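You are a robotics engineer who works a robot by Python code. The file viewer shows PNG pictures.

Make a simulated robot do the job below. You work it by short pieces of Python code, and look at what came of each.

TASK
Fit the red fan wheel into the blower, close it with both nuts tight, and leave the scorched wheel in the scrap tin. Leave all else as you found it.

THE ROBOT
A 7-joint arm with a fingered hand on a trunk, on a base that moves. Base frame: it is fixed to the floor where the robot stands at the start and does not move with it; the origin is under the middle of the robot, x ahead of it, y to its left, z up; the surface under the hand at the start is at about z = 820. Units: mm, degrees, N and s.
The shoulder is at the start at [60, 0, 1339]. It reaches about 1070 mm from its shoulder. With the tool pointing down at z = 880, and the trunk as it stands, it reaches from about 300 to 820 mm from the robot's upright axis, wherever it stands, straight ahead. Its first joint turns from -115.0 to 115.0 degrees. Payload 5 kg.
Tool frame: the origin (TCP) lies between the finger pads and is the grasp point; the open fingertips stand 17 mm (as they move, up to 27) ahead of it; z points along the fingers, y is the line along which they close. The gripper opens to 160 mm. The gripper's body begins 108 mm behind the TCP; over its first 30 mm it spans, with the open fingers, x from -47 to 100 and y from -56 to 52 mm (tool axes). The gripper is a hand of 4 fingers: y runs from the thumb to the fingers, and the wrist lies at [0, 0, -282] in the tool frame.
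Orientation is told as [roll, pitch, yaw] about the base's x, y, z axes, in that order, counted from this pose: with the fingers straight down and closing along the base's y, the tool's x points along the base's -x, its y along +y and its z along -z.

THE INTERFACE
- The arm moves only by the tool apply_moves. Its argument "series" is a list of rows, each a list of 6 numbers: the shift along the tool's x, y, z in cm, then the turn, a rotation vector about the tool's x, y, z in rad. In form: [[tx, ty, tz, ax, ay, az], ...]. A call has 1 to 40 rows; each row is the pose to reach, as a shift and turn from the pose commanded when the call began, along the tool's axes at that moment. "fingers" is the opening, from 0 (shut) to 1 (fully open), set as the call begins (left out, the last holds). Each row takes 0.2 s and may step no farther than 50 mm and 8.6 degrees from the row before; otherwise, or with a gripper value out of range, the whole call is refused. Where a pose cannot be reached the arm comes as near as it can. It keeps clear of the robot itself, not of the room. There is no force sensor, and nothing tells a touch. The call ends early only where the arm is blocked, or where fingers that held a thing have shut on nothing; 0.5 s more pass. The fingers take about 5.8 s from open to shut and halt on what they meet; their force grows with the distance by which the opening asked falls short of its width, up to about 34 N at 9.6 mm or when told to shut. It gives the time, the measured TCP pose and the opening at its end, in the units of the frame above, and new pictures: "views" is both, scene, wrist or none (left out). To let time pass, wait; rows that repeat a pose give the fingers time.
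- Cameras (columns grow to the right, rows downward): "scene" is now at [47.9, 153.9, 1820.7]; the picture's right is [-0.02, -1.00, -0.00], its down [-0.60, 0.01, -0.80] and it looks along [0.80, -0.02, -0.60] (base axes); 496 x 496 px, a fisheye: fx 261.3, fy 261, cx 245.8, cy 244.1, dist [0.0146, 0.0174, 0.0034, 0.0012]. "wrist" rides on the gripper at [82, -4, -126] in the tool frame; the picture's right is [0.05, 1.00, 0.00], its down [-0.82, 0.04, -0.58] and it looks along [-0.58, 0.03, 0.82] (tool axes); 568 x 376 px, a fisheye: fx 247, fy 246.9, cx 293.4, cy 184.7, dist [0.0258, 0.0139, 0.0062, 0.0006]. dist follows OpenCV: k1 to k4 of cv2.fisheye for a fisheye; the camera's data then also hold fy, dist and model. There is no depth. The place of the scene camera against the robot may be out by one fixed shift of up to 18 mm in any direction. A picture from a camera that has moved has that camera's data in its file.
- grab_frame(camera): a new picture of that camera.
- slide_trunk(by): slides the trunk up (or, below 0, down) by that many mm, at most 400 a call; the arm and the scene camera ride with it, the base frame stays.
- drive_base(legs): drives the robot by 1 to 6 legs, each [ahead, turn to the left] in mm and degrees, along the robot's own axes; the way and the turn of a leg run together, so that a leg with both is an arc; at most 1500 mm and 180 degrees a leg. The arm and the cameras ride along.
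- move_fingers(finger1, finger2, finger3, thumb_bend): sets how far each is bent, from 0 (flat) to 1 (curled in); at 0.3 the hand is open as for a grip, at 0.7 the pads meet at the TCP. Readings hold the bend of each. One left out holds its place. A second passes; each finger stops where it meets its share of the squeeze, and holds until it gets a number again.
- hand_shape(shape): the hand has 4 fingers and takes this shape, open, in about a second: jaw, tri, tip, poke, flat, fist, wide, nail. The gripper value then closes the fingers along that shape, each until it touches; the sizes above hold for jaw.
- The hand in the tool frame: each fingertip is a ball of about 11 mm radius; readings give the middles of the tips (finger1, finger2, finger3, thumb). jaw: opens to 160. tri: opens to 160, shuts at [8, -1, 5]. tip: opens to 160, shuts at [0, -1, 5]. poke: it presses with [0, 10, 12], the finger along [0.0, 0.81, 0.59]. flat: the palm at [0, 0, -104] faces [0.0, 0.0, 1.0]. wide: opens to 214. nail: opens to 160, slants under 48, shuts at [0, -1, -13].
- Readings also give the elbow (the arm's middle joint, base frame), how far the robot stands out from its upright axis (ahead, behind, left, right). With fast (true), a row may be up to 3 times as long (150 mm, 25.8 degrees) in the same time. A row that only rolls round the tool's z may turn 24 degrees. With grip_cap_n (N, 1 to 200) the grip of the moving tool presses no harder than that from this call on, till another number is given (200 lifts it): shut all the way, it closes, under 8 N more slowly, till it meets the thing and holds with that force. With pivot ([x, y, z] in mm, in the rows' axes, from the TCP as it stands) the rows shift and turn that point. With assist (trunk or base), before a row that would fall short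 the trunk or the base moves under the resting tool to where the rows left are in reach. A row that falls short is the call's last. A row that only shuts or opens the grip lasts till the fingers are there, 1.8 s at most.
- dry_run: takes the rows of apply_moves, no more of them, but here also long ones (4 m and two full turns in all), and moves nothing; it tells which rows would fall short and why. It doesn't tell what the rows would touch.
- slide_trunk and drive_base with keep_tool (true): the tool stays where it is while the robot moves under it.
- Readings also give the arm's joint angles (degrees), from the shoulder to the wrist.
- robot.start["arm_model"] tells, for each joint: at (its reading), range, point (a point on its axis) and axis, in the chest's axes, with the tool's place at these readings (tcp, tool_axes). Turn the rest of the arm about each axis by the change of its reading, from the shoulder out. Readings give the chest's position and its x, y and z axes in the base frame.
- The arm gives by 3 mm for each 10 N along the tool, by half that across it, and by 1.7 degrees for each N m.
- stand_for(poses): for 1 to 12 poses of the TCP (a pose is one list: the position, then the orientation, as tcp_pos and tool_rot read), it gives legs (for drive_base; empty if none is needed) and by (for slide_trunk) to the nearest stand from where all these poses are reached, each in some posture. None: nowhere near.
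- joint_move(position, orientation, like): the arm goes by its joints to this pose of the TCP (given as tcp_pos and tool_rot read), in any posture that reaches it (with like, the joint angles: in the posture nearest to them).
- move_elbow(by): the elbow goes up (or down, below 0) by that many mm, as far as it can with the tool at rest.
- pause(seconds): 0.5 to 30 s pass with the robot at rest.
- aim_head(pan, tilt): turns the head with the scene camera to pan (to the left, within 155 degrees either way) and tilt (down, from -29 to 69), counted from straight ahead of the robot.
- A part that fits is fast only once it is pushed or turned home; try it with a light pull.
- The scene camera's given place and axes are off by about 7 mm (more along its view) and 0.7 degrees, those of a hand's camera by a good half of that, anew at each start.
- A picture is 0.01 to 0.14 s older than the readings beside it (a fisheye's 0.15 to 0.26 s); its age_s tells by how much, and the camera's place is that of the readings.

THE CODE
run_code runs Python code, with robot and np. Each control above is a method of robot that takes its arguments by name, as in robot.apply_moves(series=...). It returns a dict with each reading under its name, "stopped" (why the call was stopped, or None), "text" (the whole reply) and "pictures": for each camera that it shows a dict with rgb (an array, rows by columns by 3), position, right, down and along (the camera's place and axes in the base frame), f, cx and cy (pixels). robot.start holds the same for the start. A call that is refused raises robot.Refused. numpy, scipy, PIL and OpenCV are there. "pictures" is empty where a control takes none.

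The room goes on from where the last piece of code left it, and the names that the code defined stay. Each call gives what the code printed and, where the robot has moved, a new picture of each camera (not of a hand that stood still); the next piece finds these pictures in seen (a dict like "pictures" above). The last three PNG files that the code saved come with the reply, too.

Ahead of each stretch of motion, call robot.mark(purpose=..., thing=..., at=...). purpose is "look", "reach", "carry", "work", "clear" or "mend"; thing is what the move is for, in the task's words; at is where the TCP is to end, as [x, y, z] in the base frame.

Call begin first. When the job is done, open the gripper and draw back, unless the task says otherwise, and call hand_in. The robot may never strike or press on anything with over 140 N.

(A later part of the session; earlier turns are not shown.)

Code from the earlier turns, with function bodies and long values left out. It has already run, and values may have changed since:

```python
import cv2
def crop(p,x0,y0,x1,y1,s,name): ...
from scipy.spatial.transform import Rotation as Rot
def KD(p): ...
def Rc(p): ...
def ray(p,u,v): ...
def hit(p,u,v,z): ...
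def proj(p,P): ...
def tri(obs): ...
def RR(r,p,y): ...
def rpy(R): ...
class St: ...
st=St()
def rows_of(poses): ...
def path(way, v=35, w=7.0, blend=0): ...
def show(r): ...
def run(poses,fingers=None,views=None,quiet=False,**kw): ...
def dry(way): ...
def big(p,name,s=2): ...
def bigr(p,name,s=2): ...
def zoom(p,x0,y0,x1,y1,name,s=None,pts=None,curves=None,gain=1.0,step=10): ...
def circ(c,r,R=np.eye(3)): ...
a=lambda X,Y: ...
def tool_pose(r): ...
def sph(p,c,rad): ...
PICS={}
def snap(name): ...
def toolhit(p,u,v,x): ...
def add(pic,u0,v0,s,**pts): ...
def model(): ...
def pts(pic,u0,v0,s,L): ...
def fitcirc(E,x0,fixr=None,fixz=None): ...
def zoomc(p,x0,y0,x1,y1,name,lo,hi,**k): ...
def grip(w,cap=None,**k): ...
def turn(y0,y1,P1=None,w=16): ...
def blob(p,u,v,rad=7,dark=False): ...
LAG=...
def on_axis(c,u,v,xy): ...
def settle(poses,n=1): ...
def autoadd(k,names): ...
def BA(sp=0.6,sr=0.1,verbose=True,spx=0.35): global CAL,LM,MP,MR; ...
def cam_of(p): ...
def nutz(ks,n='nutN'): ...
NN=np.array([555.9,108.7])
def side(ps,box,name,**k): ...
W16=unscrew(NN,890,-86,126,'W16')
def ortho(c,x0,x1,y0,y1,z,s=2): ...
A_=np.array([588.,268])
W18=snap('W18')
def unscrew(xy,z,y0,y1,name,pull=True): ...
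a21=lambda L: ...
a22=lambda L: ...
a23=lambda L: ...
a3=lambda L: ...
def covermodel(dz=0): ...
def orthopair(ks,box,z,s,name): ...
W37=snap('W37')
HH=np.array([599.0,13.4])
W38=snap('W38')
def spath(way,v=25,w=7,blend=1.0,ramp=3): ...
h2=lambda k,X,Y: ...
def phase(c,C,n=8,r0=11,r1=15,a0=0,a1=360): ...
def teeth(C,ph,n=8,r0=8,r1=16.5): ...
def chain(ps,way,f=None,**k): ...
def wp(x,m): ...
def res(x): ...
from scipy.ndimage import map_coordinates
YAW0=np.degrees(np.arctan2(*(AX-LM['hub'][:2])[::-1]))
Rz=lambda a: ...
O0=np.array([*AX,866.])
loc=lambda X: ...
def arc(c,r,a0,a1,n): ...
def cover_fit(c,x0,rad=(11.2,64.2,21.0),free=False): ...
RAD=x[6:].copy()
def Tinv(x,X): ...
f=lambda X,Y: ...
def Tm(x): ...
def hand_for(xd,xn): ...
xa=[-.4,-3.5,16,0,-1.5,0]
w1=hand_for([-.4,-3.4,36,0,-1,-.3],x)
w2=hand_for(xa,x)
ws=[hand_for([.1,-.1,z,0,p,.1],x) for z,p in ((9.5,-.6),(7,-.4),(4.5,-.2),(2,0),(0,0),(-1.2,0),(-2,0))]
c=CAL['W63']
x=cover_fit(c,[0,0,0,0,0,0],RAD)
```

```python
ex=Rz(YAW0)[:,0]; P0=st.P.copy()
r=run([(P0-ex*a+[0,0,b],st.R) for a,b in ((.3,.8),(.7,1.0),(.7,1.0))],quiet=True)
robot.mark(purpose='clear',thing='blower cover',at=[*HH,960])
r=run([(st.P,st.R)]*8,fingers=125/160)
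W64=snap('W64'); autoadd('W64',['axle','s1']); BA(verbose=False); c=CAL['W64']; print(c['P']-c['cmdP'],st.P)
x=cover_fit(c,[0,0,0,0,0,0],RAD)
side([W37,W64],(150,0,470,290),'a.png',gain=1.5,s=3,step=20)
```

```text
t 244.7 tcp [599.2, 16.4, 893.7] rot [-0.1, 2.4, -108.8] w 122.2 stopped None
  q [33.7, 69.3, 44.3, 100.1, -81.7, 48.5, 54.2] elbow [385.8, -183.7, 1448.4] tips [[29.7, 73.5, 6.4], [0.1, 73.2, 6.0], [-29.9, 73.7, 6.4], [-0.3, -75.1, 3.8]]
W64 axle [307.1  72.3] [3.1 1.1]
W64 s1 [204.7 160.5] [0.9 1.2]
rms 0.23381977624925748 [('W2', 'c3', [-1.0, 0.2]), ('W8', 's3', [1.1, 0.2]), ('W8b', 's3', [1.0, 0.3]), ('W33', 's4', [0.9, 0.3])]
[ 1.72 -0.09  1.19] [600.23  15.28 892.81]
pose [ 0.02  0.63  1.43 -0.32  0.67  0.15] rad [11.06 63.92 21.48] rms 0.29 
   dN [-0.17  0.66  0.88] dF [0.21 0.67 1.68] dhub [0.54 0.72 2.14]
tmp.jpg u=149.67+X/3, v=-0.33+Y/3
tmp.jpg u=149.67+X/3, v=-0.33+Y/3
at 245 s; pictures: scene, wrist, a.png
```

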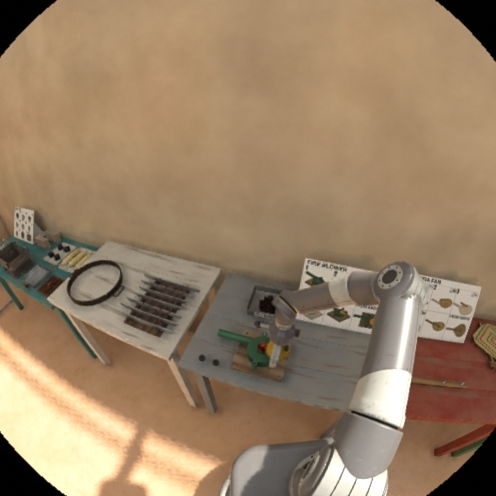

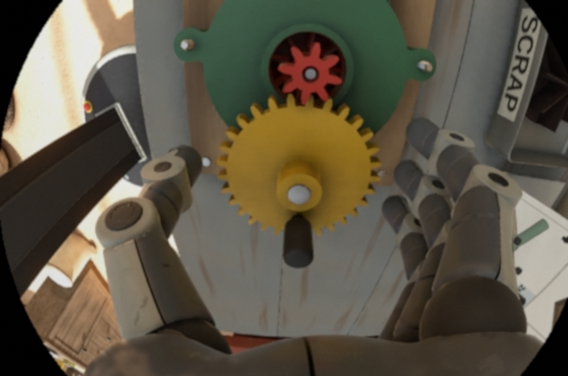

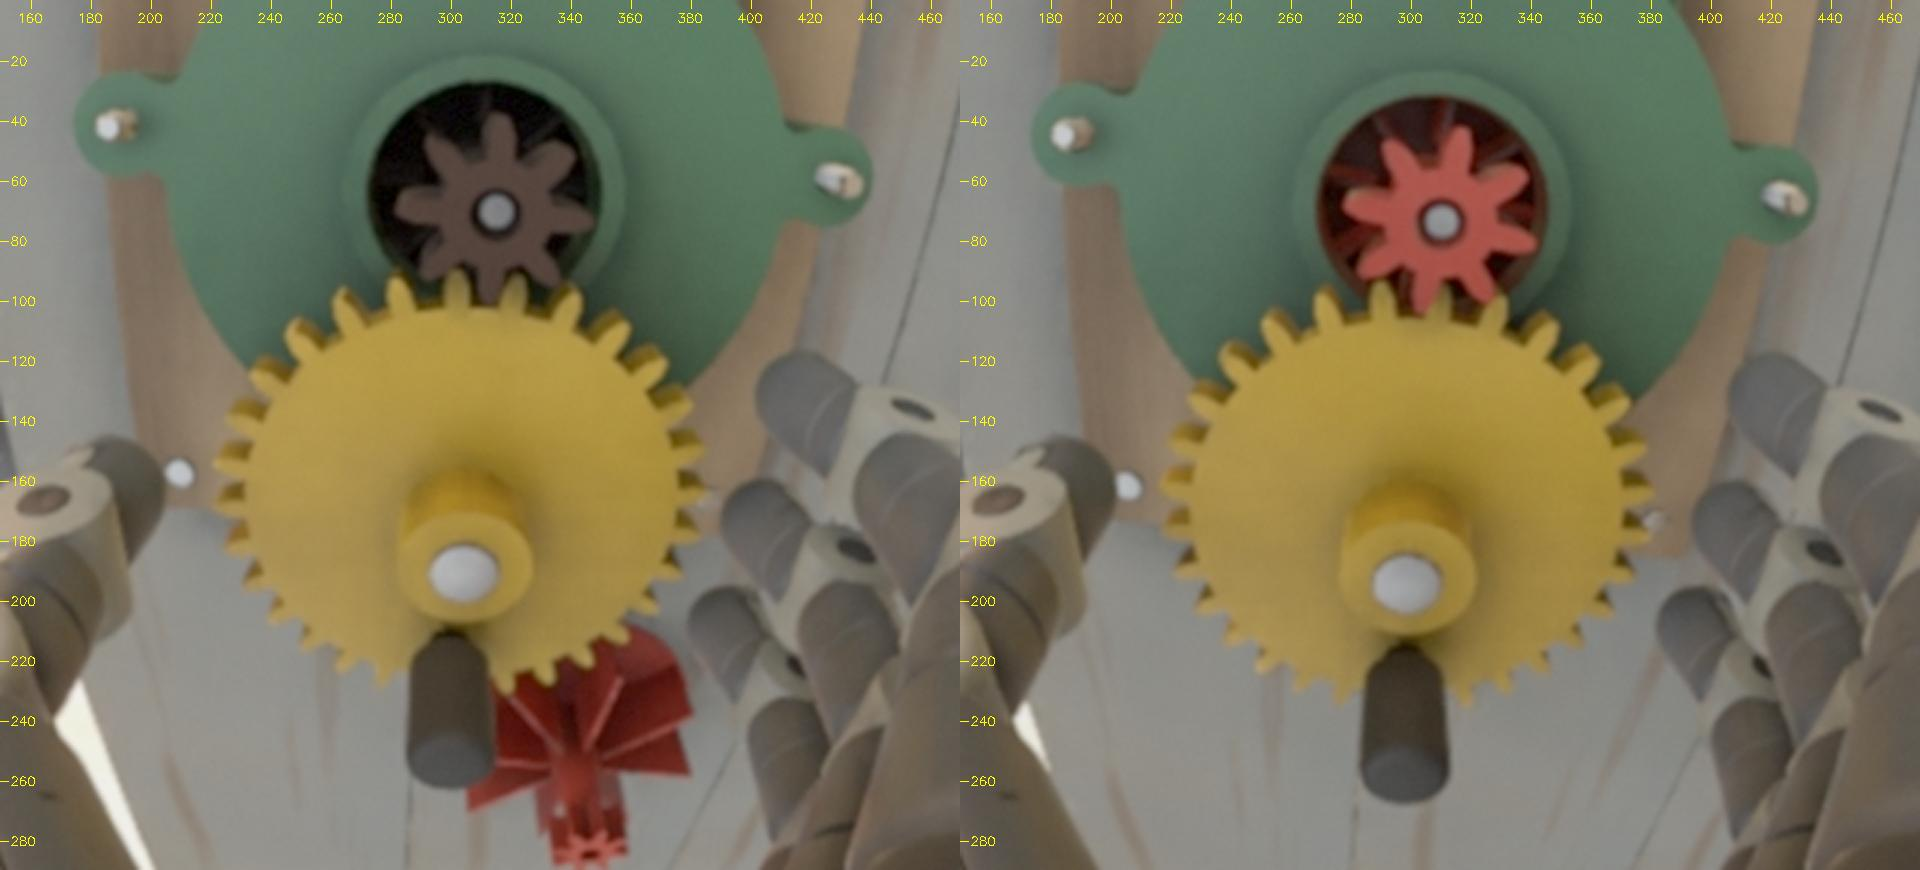

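```python
robot.mark(purpose='reach',thing='near nut',at=[*A_,820])
st.last=robot.hand_shape(shape='tip')
P0=st.P.copy()
ps=spath([(P0+[0,3,45],RR(0,1,-106)),([598,90,952],RR(0,0,-60)),([590,245,925],RR(0,0,45)),([*A_,875],RR(0,0,70)),([*A_,838],RR(0,0,70))],v=28,w=8.4,blend=1.0,ramp=2)
r=run(ps[:4],quiet=True)
r=run(settle(ps[4:],3),fingers=42/160)
W65=snap('W65'); LAG['W65']=[0,0,-.5,0,0,0]; autoadd('W65',['s2','nutA','nutB']); BA(verbose=False); c=CAL['W65']; print(c['P']-c['cmdP'],LM['nutA'],LM['nutB'],c['R'].T@(LM['nutA']-c['P']))
zoom(CAL['W55'],478,80,545,150,'a.png',gain=2.2,s=12,curves=[circ(LM[n]-[0,0,h],13.6) for n in('nutA','nutB') for h in(0,15)])
```

```text
t 252.1 tcp [588.1, 268.6, 839.3] rot [-0.2, 0.2, 70.0] w 42.5 stopped None
  q [5.3, 82.0, 48.1, 84.4, -90.5, 58.4, -105.0] elbow [449.0, -4.0, 1368.0] tips [[29.9, 122.8, -13.3], [0.3, 31.3, 6.2], [-29.8, 125.5, -15.5], [-0.3, -34.5, 3.9]]
W65 s2 [291.3  30. ] [-2.8 -0.2]
W65 nutA [303.7 156.8] [-2.3 -1.5]
W65 nutB [296.7 225.7] [-1.9 -1.7]
rms 0.23256604912493972 [('W2', 'c3', [-1.0, 0.2]), ('W8', 's3', [1.1, 0.2]), ('W8b', 's3', [1.0, 0.3]), ('W33', 's4', [0.9, 0.3])]
[1.35 0.24 0.01] [588.41 267.68 816.88] [610.94 328.25 816.39] [ 0.81  0.77 21.12]
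a.png u=477.54+X/12, v=79.54+Y/12
at 252 s; pictures: scene, wrist, a.png
```

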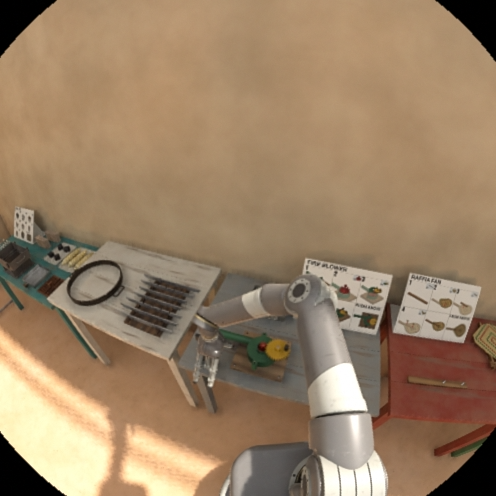

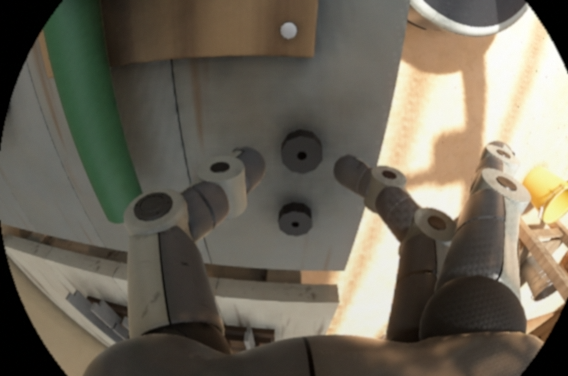

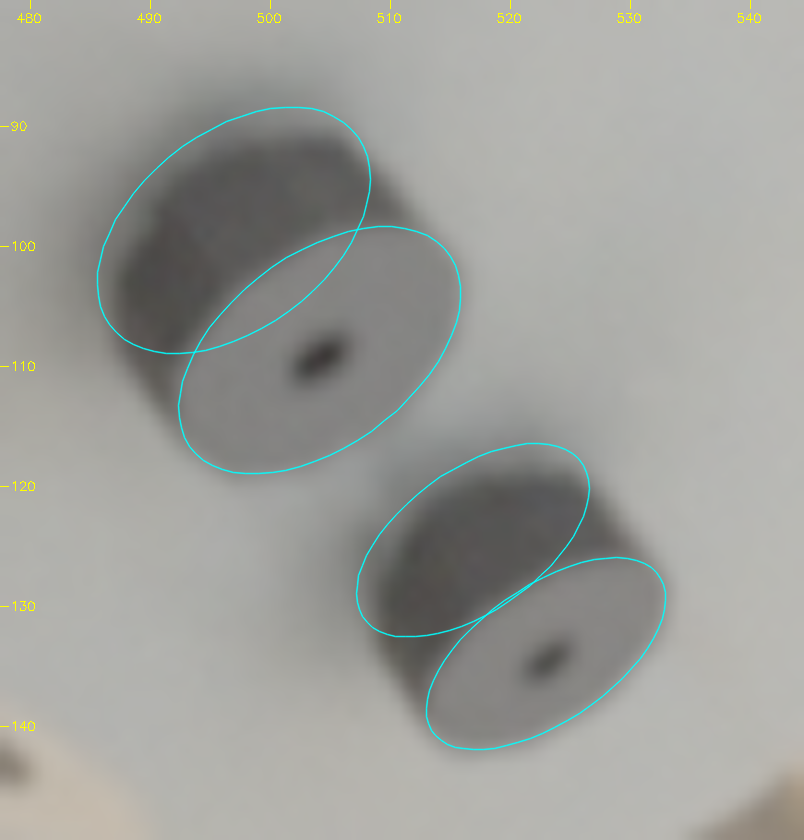

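```python
PA=(st.P+st.R@np.array([.8,.6,0]))[:2]
r=run([(np.array([*PA,z]),st.R) for z in (833,826,821.5,819.5,819.5)])
r=grip(0,18)
W66=snap('W66')
robot.mark(purpose='carry',thing='near nut',at=[*NN,892])
r=run([(np.array([*PA,z]),st.R) for z in (822,828,836,844,850,850)])
W67=snap('W67')
for q in (W18,W66,W67): print(blob(q,300,170,6,True))
side([W18,W66,W67],(255,125,345,205),'a.png',gain=2,s=6)
```

```text
t 253.4 tcp [586.4, 268.0, 819.7] rot [-0.2, 0.2, 70.0] w 42.5 stopped None
  q [5.1, 84.3, 47.9, 83.0, -92.1, 58.0, -104.6] elbow [451.1, -5.5, 1352.3] tips [[29.9, 122.8, -13.3], [0.3, 31.3, 6.2], [-29.8, 125.5, -15.5], [-0.3, -34.5, 3.9]]
t 254.9 tcp [586.4, 267.8, 819.8] rot [-0.2, 0.2, 70.0] w 25.4 stopped None
  q [5.1, 84.2, 47.9, 83.1, -92.1, 57.9, -104.6] elbow [451.1, -5.5, 1352.3] tips [[29.0, 111.2, -3.8], [0.1, 21.1, 6.2], [-29.3, 113.4, -6.8], [-0.5, -23.7, 2.8]]
t 256.4 tcp [587.6, 268.1, 850.8] rot [-0.2, 0.1, 70.0] w 25.3 stopped None
  q [6.0, 80.8, 48.8, 85.8, -90.5, 59.1, -105.0] elbow [449.2, -8.6, 1375.4] tips [[29.8, 98.6, 3.4], [0.1, 21.1, 6.2], [-30.0, 100.8, 2.3], [-0.5, -23.7, 2.8]]
(np.float64(299.54318482576093), np.float64(171.10048522276136))
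(np.float64(299.69201680672273), np.float64(172.2070168067227))
(np.float64(299.46407404400424), np.float64(172.1222700332873))
tmp.jpg u=254.58+X/6, v=124.58+Y/6
tmp.jpg u=254.58+X/6, v=124.58+Y/6
tmp.jpg u=254.58+X/6, v=124.58+Y/6
at 256 s; pictures: scene, wrist, a.png
```

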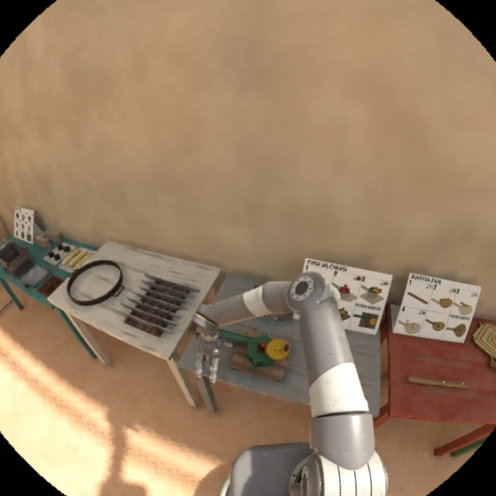

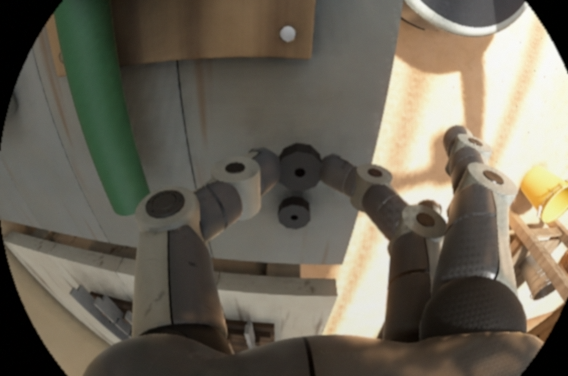

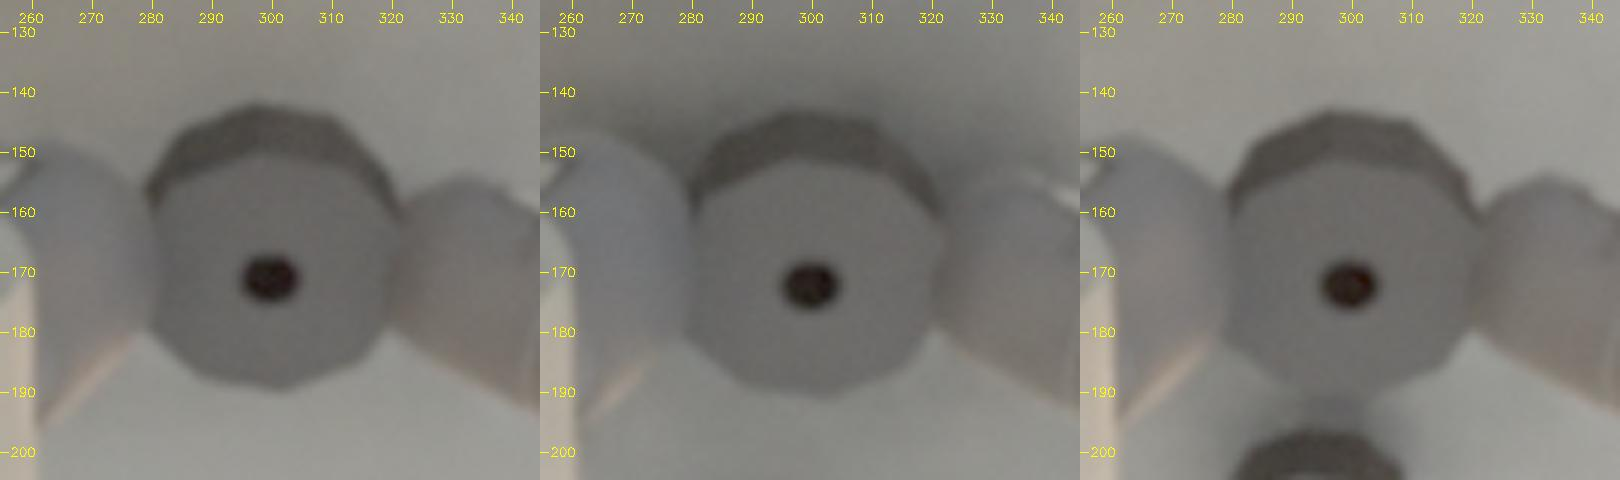

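```python
autoadd('W66',['s2','nutA','nutB']); autoadd('W67',['s2','nutB']); LAG['W67']=[0,0,3,0,0,0]
Rn=RR(0,0,126)
r=run(settle(spath([([585,255,905],RR(0,0,76)),([558,125,922],RR(0,0,122)),([*NN,918],Rn),([*NN,903],Rn)],v=26,w=8,blend=.7,ramp=2),3))
W68=snap('W68'); autoadd('W68',['s1','s3','axle']); BA(verbose=False)
c=CAL['W66']; nutT=c['R'].T@(LM['nutA']-c['P']); print('nut in hand',nutT,LM['nutA'],c['P'])
c=CAL['W68']; print(c['P']-c['cmdP'],rpy(c['R']),'nut top',c['P']+c['R']@nutT,LM['nutN']); nutz(['W17','W68'])
big(W68,'a.png')
```

```text
W66 s2 [284.1  30.9] [1.4 1. ]
W66 nutA [299.3 170.8] [0.4 1.4]
W66 nutB [292.6 241.4] [1.  0.4]
W67 s2 [288.3  31.6] [-0.8  1.4]
W67 nutB [294.4 214.9] [-0.5  2.2]
t 259.5 tcp [553.6, 110.0, 904.6] rot [0.1, 0.0, 125.7] w 25.3 stopped None
  q [27.1, 69.5, 49.2, 106.5, -91.5, 54.7, -163.7] elbow [406.6, -142.6, 1449.0] tips [[30.2, 97.8, 3.9], [0.1, 21.1, 6.2], [-29.7, 98.8, 3.6], [-0.5, -23.7, 2.8]]
W68 s1 [412.   78.1] [-0.8 -0.1]
W68 s3 [126.6  35.4] [ 0.3 -0.2]
W68 axle [249.8  50.3] [-0.4 -0.1]
rms 0.2315376143601917 [('W2', 'c3', [-1.0, 0.2]), ('W8', 's3', [1.1, 0.2]), ('W8b', 's3', [1.0, 0.3]), ('W33', 's4', [0.9, 0.3])]
nut in hand [-0.6  -0.37  2.8 ] [588.59 267.99 816.75] [588.02 267.57 819.55]
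[-0.14 -0.43  2.1 ] [  0.26  -0.07 125.69] nut top [555.7  108.97 902.29] [556.88 107.65 884.41]
W17 299.6 171.1 [557.29 108.01 892.7 ] 0.5 [ 0.75 -0.77  1.44] [ 0.32 -0.53  0.34]
W68 299.3 172.1 [557.19 107.93 905.35] 0.4 [ 1.11 -0.97 -0.26] [-0.14 -0.43  2.1 ]
at 260 s; pictures: scene, wrist, a.png
```

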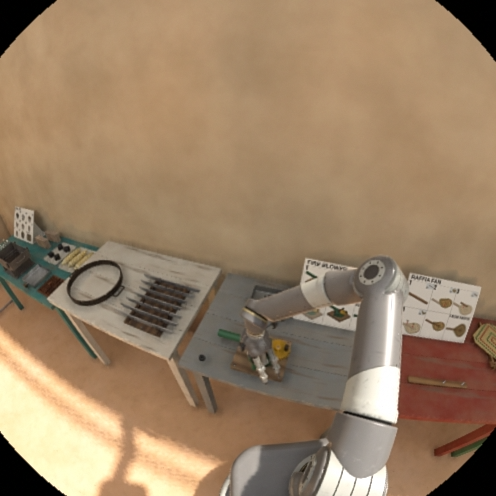

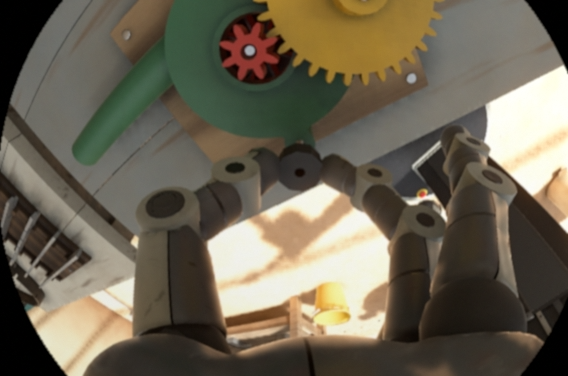

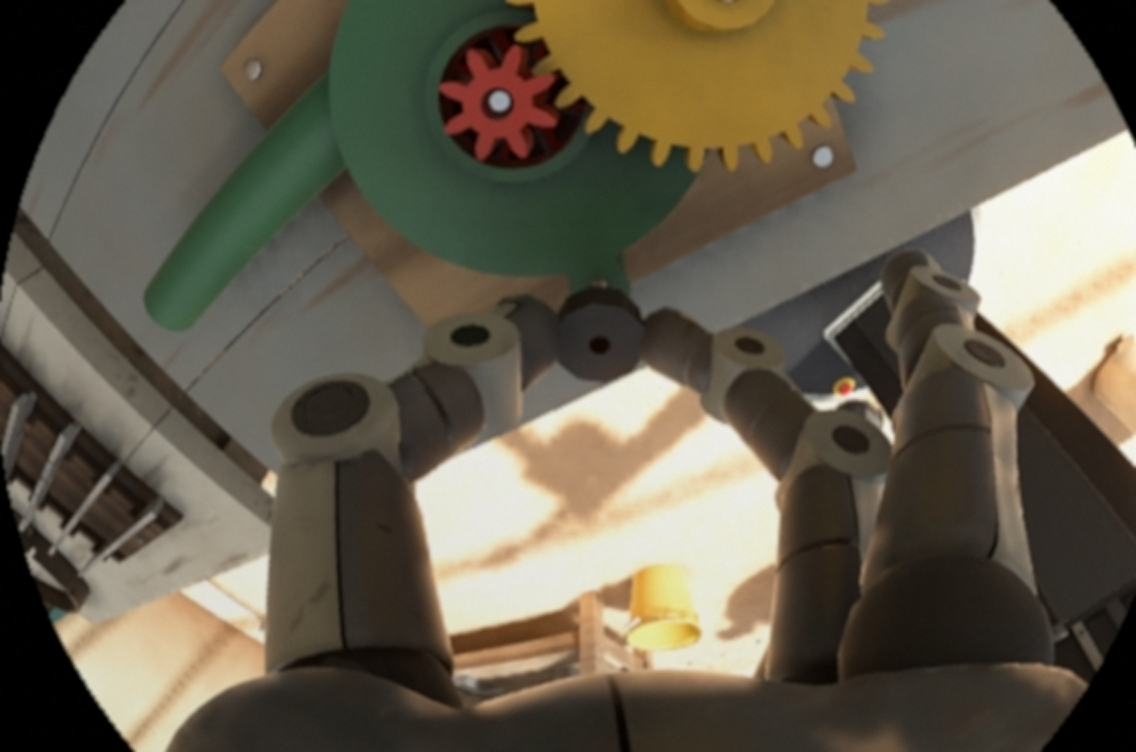

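```python
N2=NN+[.9,-1.0]
r=run([(np.array([*N2,z]),Rn) for z in (901,898,895.5,893.5,892,890.5,889,888.3,888.3,888.3)])
W69=snap('W69'); autoadd('W69',['s1','s3','axle']); BA(verbose=False)
c=CAL['W69']; print(c['P']-c['cmdP'],rpy(c['R']),'nut top',c['P']+c['R']@nutT); nutz(['W5','W16','W69'])
side([W16,W68,W69],(255,115,345,205),'a.png',gain=2,s=6)
```

```text
t 261.6 tcp [556.6, 108.1, 890.5] rot [0.2, 0.0, 125.7] w 25.0 stopped None
  q [26.4, 70.9, 48.0, 105.5, -92.2, 53.7, -163.2] elbow [408.0, -138.8, 1443.9] tips [[30.2, 97.8, 3.9], [0.1, 21.1, 6.2], [-29.7, 98.8, 3.6], [-0.5, -23.7, 2.8]]
W69 s1 [417.9  83. ] [0.2 0.5]
W69 s3 [117.   38.6] [0.5 0.4]
W69 axle [244.2  55.3] [0.1 0.9]
rms 0.23006168208264857 [('W2', 'c3', [-1.0, 0.2]), ('W8', 's3', [1.1, 0.2]), ('W8b', 's3', [1.0, 0.3]), ('W33', 's4', [0.9, 0.3])]
[ 0.04 -0.62  2.32] [  0.32   0.02 125.62] nut top [556.78 107.78 887.81]
W5 303.3 172.2 [556.78 107.65 884.61] 0.1 [-2.48  1.82  5.56] [ 0.89 -1.22  1.18]
W16 300.3 169.8 [556.86 107.65 887.98] 0.0 [ 0.02 -0.25  4.15] [ 0.76 -1.17 -1.66]
W69 299.8 172.4 [557.02 107.79 888.65] 0.2 [-0.47 -0.57  1.96] [ 0.04 -0.62  2.32]
tmp.jpg u=254.58+X/6, v=114.58+Y/6
tmp.jpg u=254.58+X/6, v=114.58+Y/6
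tmp.jpg u=254.58+X/6, v=114.58+Y/6
at 262 s; pictures: scene, wrist, a.png
```

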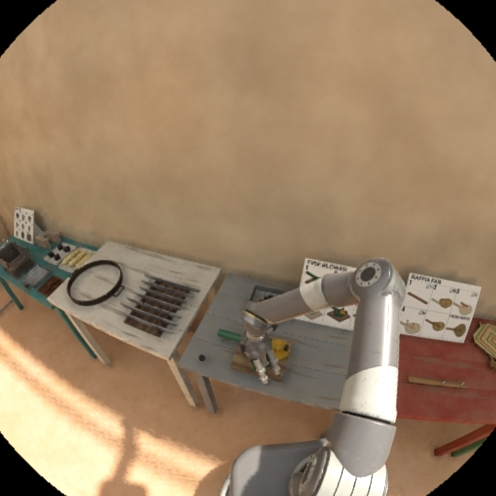

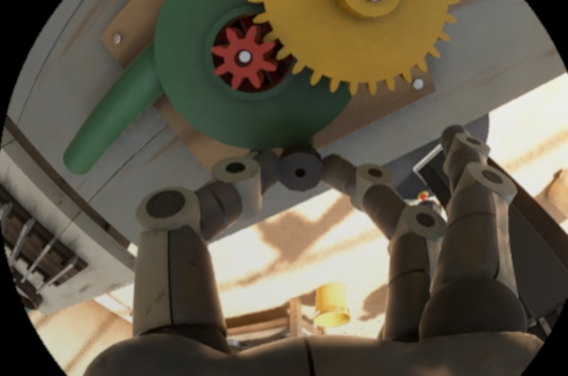

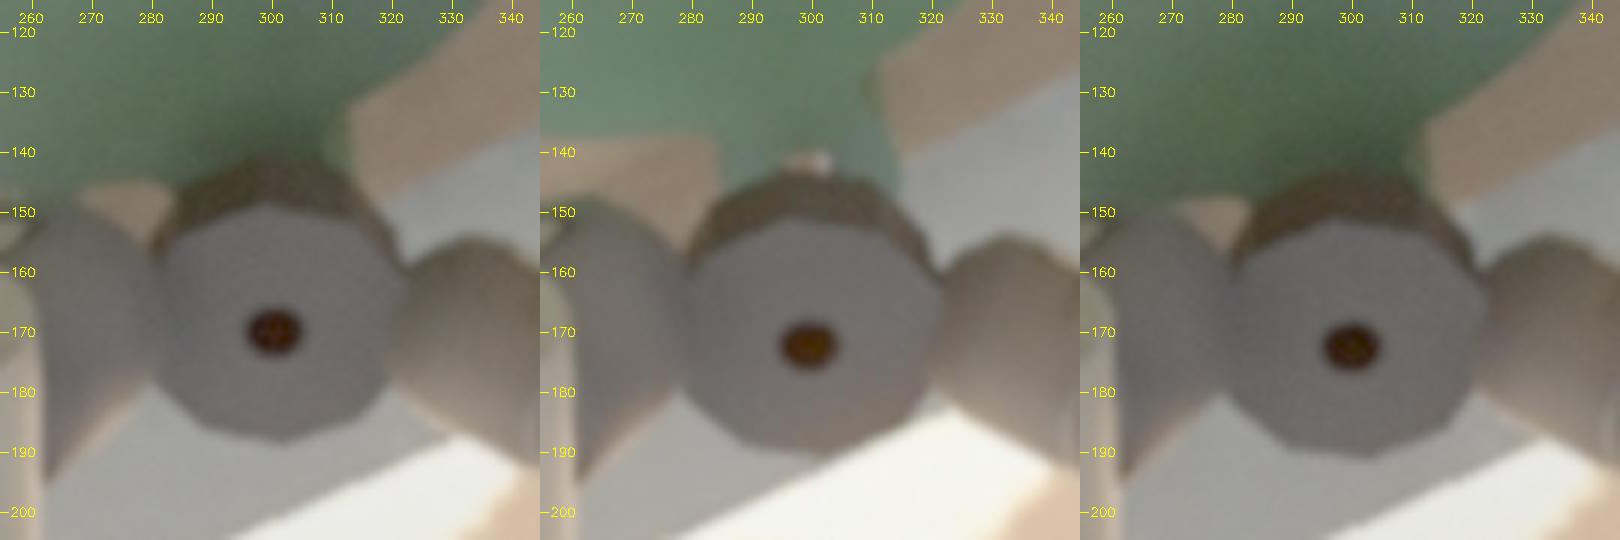

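```python
robot.mark(purpose='work',thing='near nut (screw on)',at=[*NN,888])
ps=turn(126,-78,[556.4,109.0,887.2],w=14)
r=run(settle(ps,2))
W70=snap('W70'); LAG['W70']=[0,0,0,0,0,-1]
r=run([(np.array([556.4,109,z]),st.R) for z in (890,892.5,892.5,892.5)])
W71=snap('W71')
autoadd('W70',['s2']);autoadd('W71',['s2'])
side([W69,W70,W71],(255,115,345,205),'a.png',gain=2,s=6)
big(W71,'b.png')
for q in (W70,W71): print(cam_of(q)['P'],blob(q,300,171,6,True))
```

```text
t 265.3 tcp [554.8, 109.7, 889.3] rot [0.1, -0.1, -78.3] w 24.2 stopped None
  q [29.8, 75.0, 52.9, 105.7, -99.4, 59.6, 40.8] elbow [402.4, -162.8, 1416.0] tips [[30.2, 97.8, 3.9], [0.1, 21.1, 6.2], [-29.7, 98.8, 3.6], [0.3, -24.1, 3.6]]
t 266.2 tcp [555.0, 108.8, 889.9] rot [0.1, 0.0, -78.0] w 24.1 stopped None
  q [30.0, 74.7, 53.0, 105.9, -99.1, 59.5, 40.4] elbow [404.1, -160.3, 1419.3] tips [[30.2, 97.8, 3.9], [0.1, 21.1, 6.2], [-29.7, 98.8, 3.6], [0.3, -24.1, 3.6]]
W70 s2 [349.   39.8] [-0.6 -0.2]
W71 s2 [348.6  39.8] [-0.3 -0.2]
tmp.jpg u=254.58+X/6, v=114.58+Y/6
tmp.jpg u=254.58+X/6, v=114.58+Y/6
tmp.jpg u=254.58+X/6, v=114.58+Y/6
[557.16 108.23 889.95] (np.float64(299.11908843400226), np.float64(172.7244126247857))
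[557.79 108.22 891.21] (np.float64(299.099211918385), np.float64(171.4058080535464))
at 266 s; pictures: scene, wrist, a.png, b.png
```

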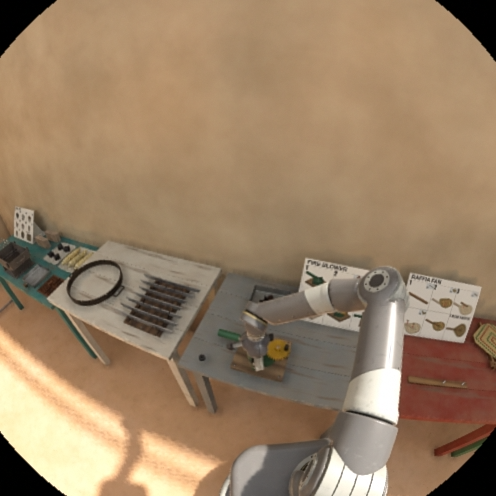

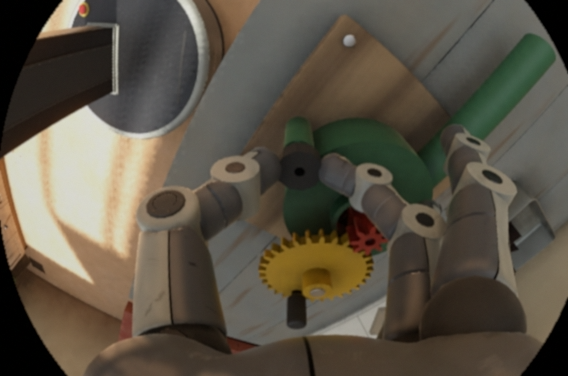

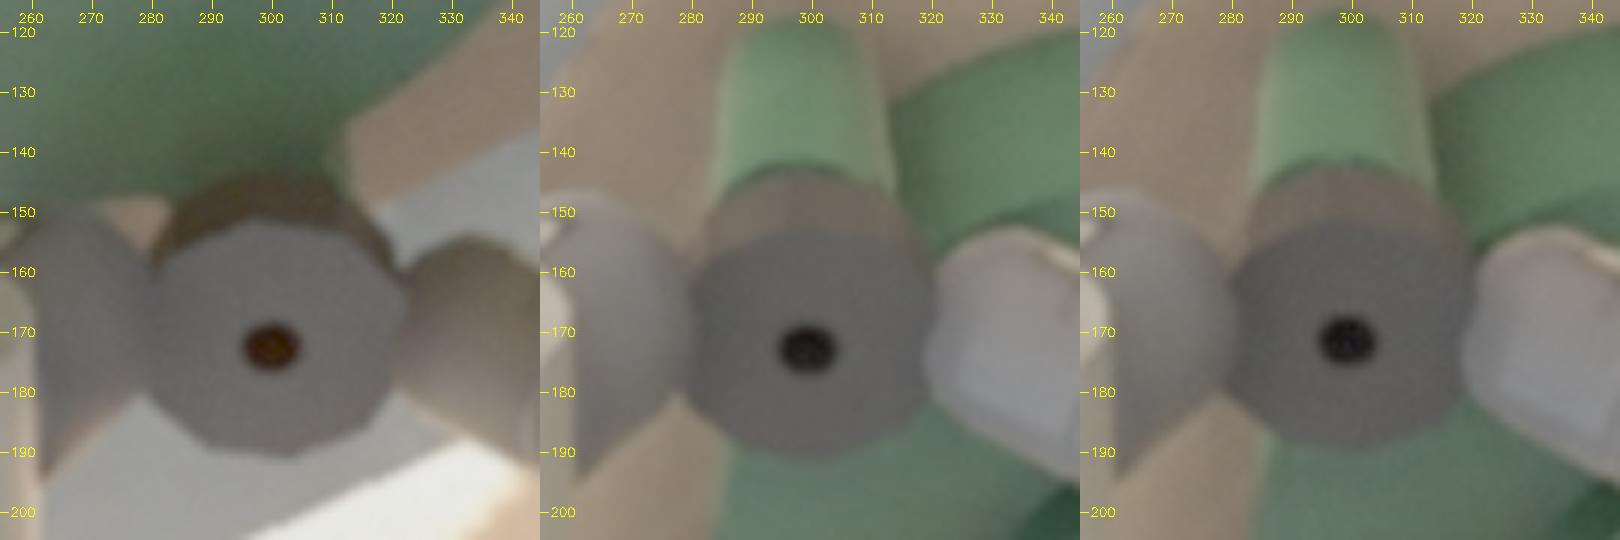

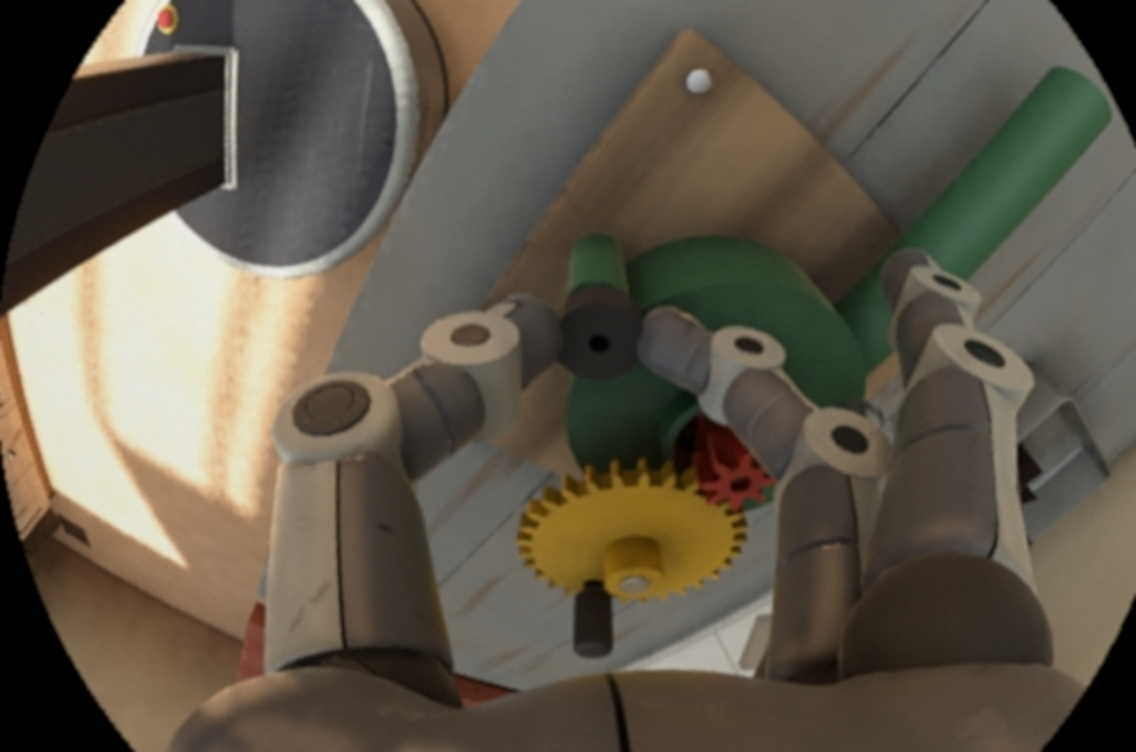

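```python
def screw(xy,z,ynow,y0,y1,name,cap=25,dz=-.8,w=19,hold=0):
    r=run([(st.P,st.R)]+turn(ynow,y0,[*xy,z],w=21),fingers=40/160,quiet=True)
    if r['stopped']: return
    r=grip(0,cap,quiet=True)
    if r['stopped'] or not 22<r['grip_width']<29: show(r); return
    q0=snap(name+'a')
    r=run(settle(turn(y0,y1,[*xy,z+dz],w=w),hold))
    q=snap(name); print(np.round(blob(q0,300,170,6,True),1),np.round(blob(q,300,170,6,True),1))
    return None if r['stopped'] else q
NN=np.array([556.1,108.6])
for i,z in enumerate((888.6,888.2,887.8,887.4,887.2)):
    q=screw(NN,z,-78,126,-78,'N%d'%i)
    if q is None: break
for k in ('N0a','N2a','N4a'): autoadd(k,['s1','s3','axle'])
BA(verbose=False); nutz(['W5','W69','N0a','N2a','N4a'])
side([PICS['N3a'],PICS['N3'],PICS['N4a'],PICS['N4']],(265,125,335,200),'a.png',gain=2,s=6)
```

```text
t 274.2 tcp [554.9, 107.8, 887.0] rot [-0.1, -0.2, -78.2] w 24.4 stopped None
  q [30.1, 75.6, 53.3, 105.6, -100.1, 60.4, 40.5] elbow [406.1, -162.2, 1411.7] tips [[30.3, 93.6, 3.5], [0.1, 20.9, 4.3], [-29.8, 94.9, 4.4], [0.1, -23.6, 3.2]]
[300.1 172.4] [299.8 172.7]
t 282.3 tcp [555.1, 110.0, 888.2] rot [0.0, -0.2, -78.2] w 24.6 stopped None
  q [29.9, 75.2, 52.9, 105.6, -99.4, 59.6, 40.7] elbow [404.9, -163.3, 1416.7] tips [[30.1, 98.9, 3.1], [0.4, 22.2, 6.9], [-29.8, 103.1, 1.6], [0.5, -23.8, 2.4]]
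[300.4 172.6] [299.7 173.2]
t 290.5 tcp [555.1, 107.0, 887.1] rot [0.1, 0.0, -78.5] w 24.5 stopped None
  q [30.3, 75.4, 53.0, 105.8, -99.8, 59.5, 40.9] elbow [404.2, -165.2, 1411.8] tips [[30.6, 95.1, 5.2], [0.2, 20.7, 5.6], [-30.1, 95.7, 5.1], [0.0, -24.2, 3.2]]
[299.3 171. ] [299.8 171.2]
t 298.4 tcp [555.3, 109.4, 887.4] rot [0.0, 0.0, -78.0] w 23.8 stopped None
  q [29.9, 75.4, 52.8, 105.6, -99.6, 59.3, 40.6] elbow [405.4, -165.4, 1412.4] tips [[29.4, 99.5, 3.0], [-0.2, 21.4, 5.2], [-29.5, 96.4, 4.4], [-0.7, -24.1, 2.8]]
[299.1 172.2] [299.1 172.1]
t 306.6 tcp [555.8, 109.5, 887.1] rot [0.2, 0.1, -78.2] w 24.7 stopped None
  q [29.7, 74.8, 52.4, 105.8, -98.9, 58.6, 40.9] elbow [404.7, -162.0, 1416.1] tips [[30.2, 94.9, 3.5], [-0.2, 20.7, 6.9], [-30.4, 95.3, 4.9], [0.2, -24.2, 3.4]]
[299.2 172.7] [299.5 172.4]
N0a s1 [420.3  83.8] [-0.1 -0.1]
N0a s3 [115.4  36.4] [1.2 0. ]
N0a axle [243.1  53.1] [1.2 0.4]
N2a s1 [419.9  82.9] [-0.1 -0.1]
N2a s3 [113.7  35.9] [1.3 0.6]
N2a axle [241.3  52.4] [1.6 0.5]
N4a s1 [419.6  86.2] [ 0.  -1.2]
N4a s3 [115.4  39. ] [ 0.4 -0. ]
N4a axle [243.  58.] [-0.1 -0.9]
rms 0.22667593734291502 [('W2', 'c3', [-1.0, 0.2]), ('W8', 's3', [1.1, 0.2]), ('W8b', 's3', [1.1, 0.3]), ('W33', 's4', [0.9, 0.3])]
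W5 303.3 172.2 [556.73 107.64 884.54] 0.1 [-2.5   1.82  5.59] [ 0.85 -1.22  1.14]
W69 299.8 172.4 [556.97 107.78 888.55] 0.2 [-0.49 -0.57  1.98] [ 0.   -0.64  2.23]
N0a 300.1 172.4 [556.9  107.71 887.82] 0.1 [ 0.88 -0.52 -0.09] [-0.14 -0.48 -0.87]
N2a 299.3 171.0 [556.89 107.7  886.58] 0.1 [ 1.23 -0.97  0.79] [-0.72 -0.47 -0.42]
N4a 299.2 172.7 [556.93 107.74 885.41] 0.1 [-0.74 -0.91  2.02] [ 0.53 -1.99  0.24]
tmp.jpg u=264.58+X/6, v=124.58+Y/6
tmp.jpg u=264.58+X/6, v=124.58+Y/6
tmp.jpg u=264.58+X/6, v=124.58+Y/6
tmp.jpg u=264.58+X/6, v=124.58+Y/6
at 307 s; pictures: scene, wrist, a.png
```

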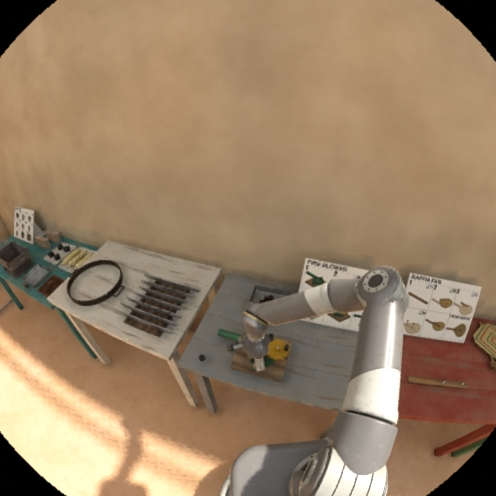

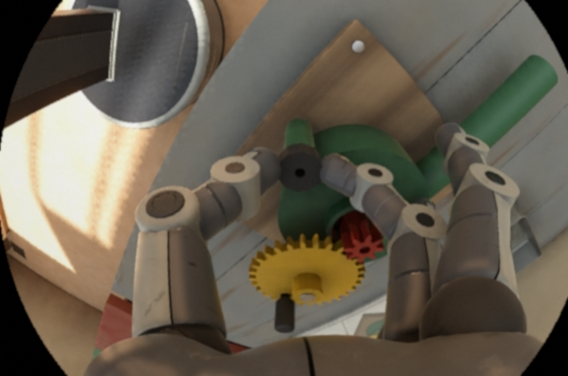

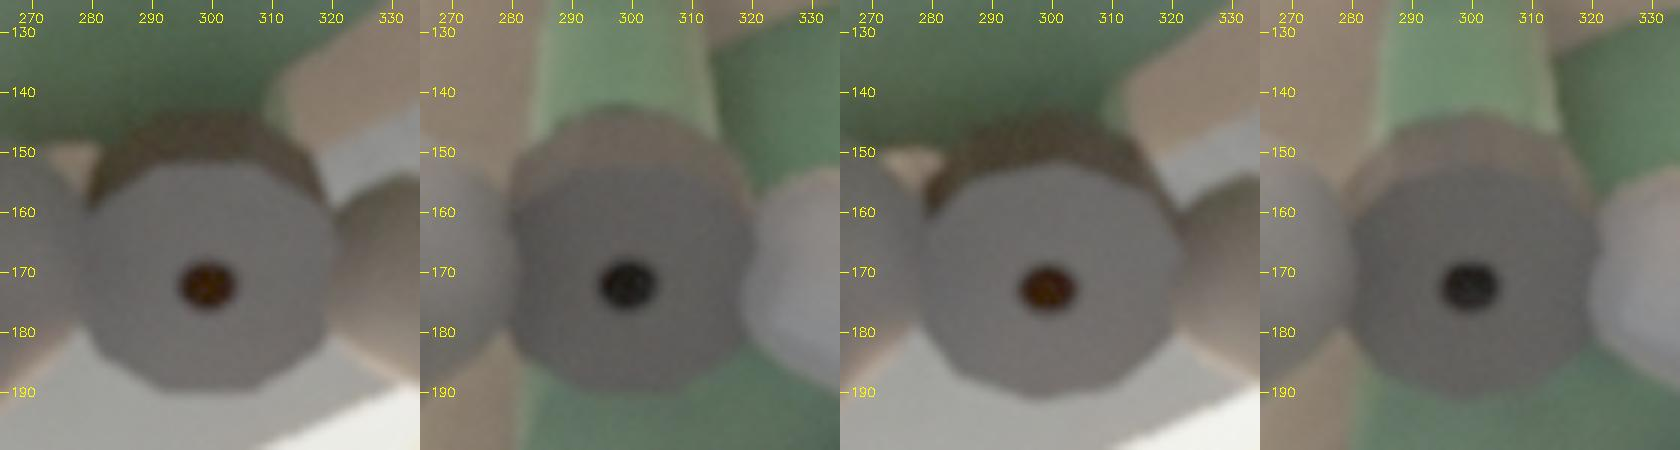

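```python
def nutphase(p):
    # angle of the nut's corners in the hand (mod 36), from the outline of its top face on the far side
    c=cam_of(p); u,v=blob(p,300,171.5,6,True); C=hit(c,u,v,c['P'][2]-2.5); yaw=rpy(c['R'])[2]
    a=np.arange(-50,50.1,2); rs=np.arange(11.3,15.5,.05); t=np.radians(a+yaw)
    X=C+np.stack([np.outer(np.cos(t),rs),np.outer(np.sin(t),rs),np.zeros((len(t),len(rs)))],-1); uv=proj(c,X)
    im=cv2.GaussianBlur(p['rgb'].astype(float),(0,0),.6)
    G=np.stack([map_coordinates(im[...,k],[uv[...,1],uv[...,0]],order=3) for k in range(3)],-1)
    d=G[:,-1:]-G[:,:1]; g=((G-G[:,:1])*d).sum(-1)/(d*d).sum(-1); e=rs[0]+(1-np.clip(g,0,1)).sum(1)*.05
    best=[]
    for ph in np.arange(0,36,.5):
        m=13/np.cos(np.radians((a-ph)%36-18)); A=np.c_[np.ones(len(a)),np.cos(np.radians(a)),np.sin(np.radians(a))]
        rr=e-m; rr-=A@np.linalg.lstsq(A,rr,rcond=None)[0]; best.append(np.sqrt((rr**2).mean()))
    return np.argmin(best)*.5,round(min(best),2),round(max(best),2)
for k in ['W6','W7','W8','N2a','N2','N3a','N3','N4a','N4']: print(k,nutphase(PICS[k]))
q=screw(NN,886.8,-78,126,-78,'N5',cap=34,w=14,hold=2,dz=-.6)
for k in ['N5a','N5']: print(k,nutphase(PICS[k]))
side([PICS['N5a'],PICS['N5']],(265,125,335,200),'a.png',gain=2,s=6)
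```

```text
W6 (np.float64(33.0), np.float64(0.08), np.float64(0.34))
W7 (np.float64(31.5), np.float64(0.1), np.float64(0.31))
W8 (np.float64(31.0), np.float64(0.08), np.float64(0.34))
N2a (np.float64(11.0), np.float64(0.06), np.float64(0.35))
N2 (np.float64(11.5), np.float64(0.09), np.float64(0.35))
N3a (np.float64(21.0), np.float64(0.07), np.float64(0.34))
N3 (np.float64(21.0), np.float64(0.1), np.float64(0.31))
N4a (np.float64(34.5), np.float64(0.07), np.float64(0.34))
N4 (np.float64(1.0), np.float64(0.11), np.float64(0.34))
t 315.7 tcp [556.0, 108.7, 885.6] rot [0.2, 0.0, -78.2] w 23.1 stopped None
  q [29.6, 75.0, 52.2, 105.6, -99.1, 58.6, 41.0] elbow [406.7, -158.5, 1416.0] tips [[30.7, 94.9, 5.2], [0.2, 20.7, 5.8], [-29.9, 95.2, 3.5], [0.1, -22.8, 2.7]]
[301.  172.2] [300.4 172.3]
N5a (np.float64(13.0), np.float64(0.06), np.float64(0.34))
N5 (np.float64(13.0), np.float64(0.08), np.float64(0.34))
tmp.jpg u=264.58+X/6, v=124.58+Y/6
tmp.jpg u=264.58+X/6, v=124.58+Y/6
at 316 s; pictures: scene, wrist, a.png
```

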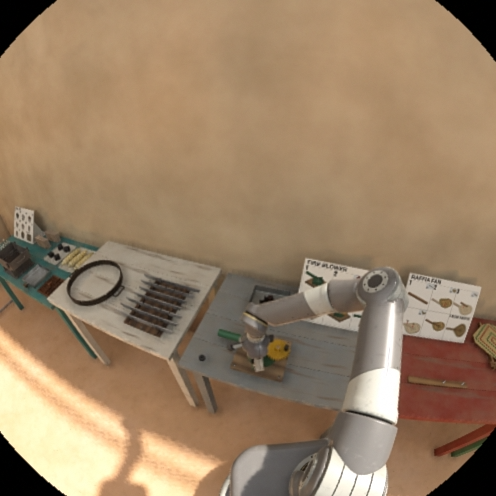

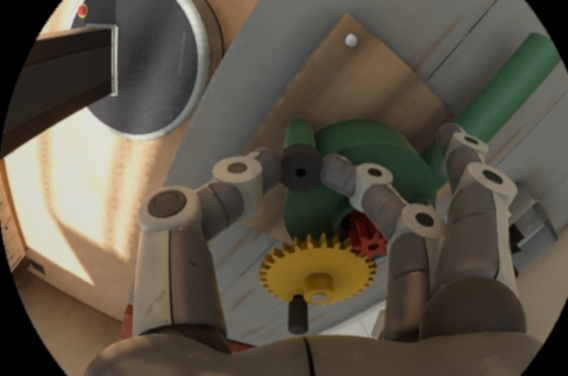

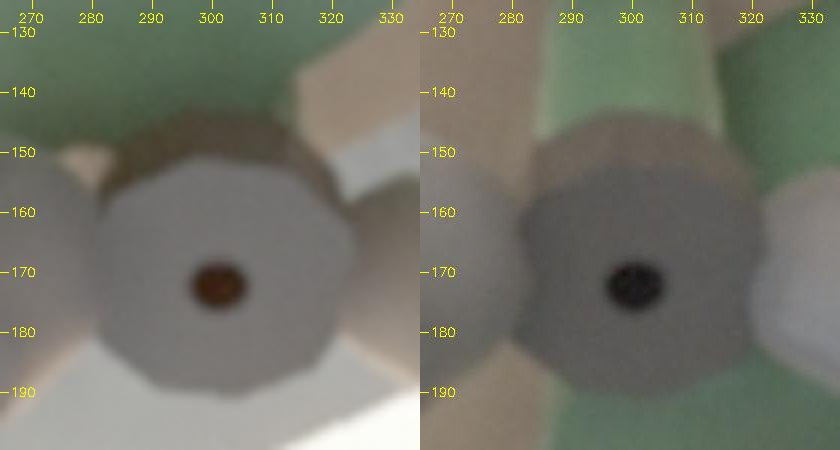

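```python
def tighten(xy,z,y0,yend,name,step=25,ph=None):
    y=y0; i=0; slip=0
    if ph is None: ph=nutphase(snap(name+'s'))[0]; print('start',ph)
    while y-step>=yend:
        r=run(settle(turn(y,y-step,[*xy,z],w=13),1),quiet=True); y-=step
        q=snap('%s_%d'%(name,i)); i+=1; p2=nutphase(q); d=(p2[0]-ph+6)%36-6; ph=p2[0]; slip+=d
        print(y,r['tool_rot'],r['tcp_pos'],r['grip_width'],p2,'slip',d,np.round(blob(q,300,171,6,True),1),r['stopped'])
        if r['stopped'] or d>8: break
    return y
r=run([(st.P,st.R)]+turn(-78,126,[*NN,886.6],w=21),fingers=40/160,quiet=True)
r=grip(0,34,quiet=True)
ynow=tighten(NN,886.4,126,-78,'N6')
```

```text
start 23.5
101 [0.4, 0.1, 100.9] [555.3, 109.0, 888.2] 24.6 (np.float64(25.0), np.float64(0.07), np.float64(0.35)) slip 1.5 [299.9 170.8] None
76 [0.4, 0.3, 75.9] [556.6, 109.6, 887.0] 24.5 (np.float64(23.0), np.float64(0.1), np.float64(0.32)) slip -2.0 [300.2 170.8] None
51 [0.2, 0.0, 50.9] [556.5, 109.5, 886.8] 24.5 (np.float64(25.0), np.float64(0.08), np.float64(0.35)) slip 2.0 [299.8 171. ] None
26 [0.2, -0.2, 26.5] [556.6, 109.3, 887.0] 24.7 (np.float64(25.5), np.float64(0.1), np.float64(0.32)) slip 0.5 [300.  171.3] None
1 [0.0, 0.1, 1.7] [556.4, 109.4, 885.0] 24.7 (np.float64(31.0), np.float64(0.13), np.float64(0.31)) slip 5.5 [300.1 170.5] None
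-24 [0.1, 0.0, -23.6] [558.8, 108.3, 887.7] 24.1 (np.float64(17.0), np.float64(0.09), np.float64(0.37)) slip 22.0 [299.5 167.3] None
at 328 s; pictures: scene, wrist
```

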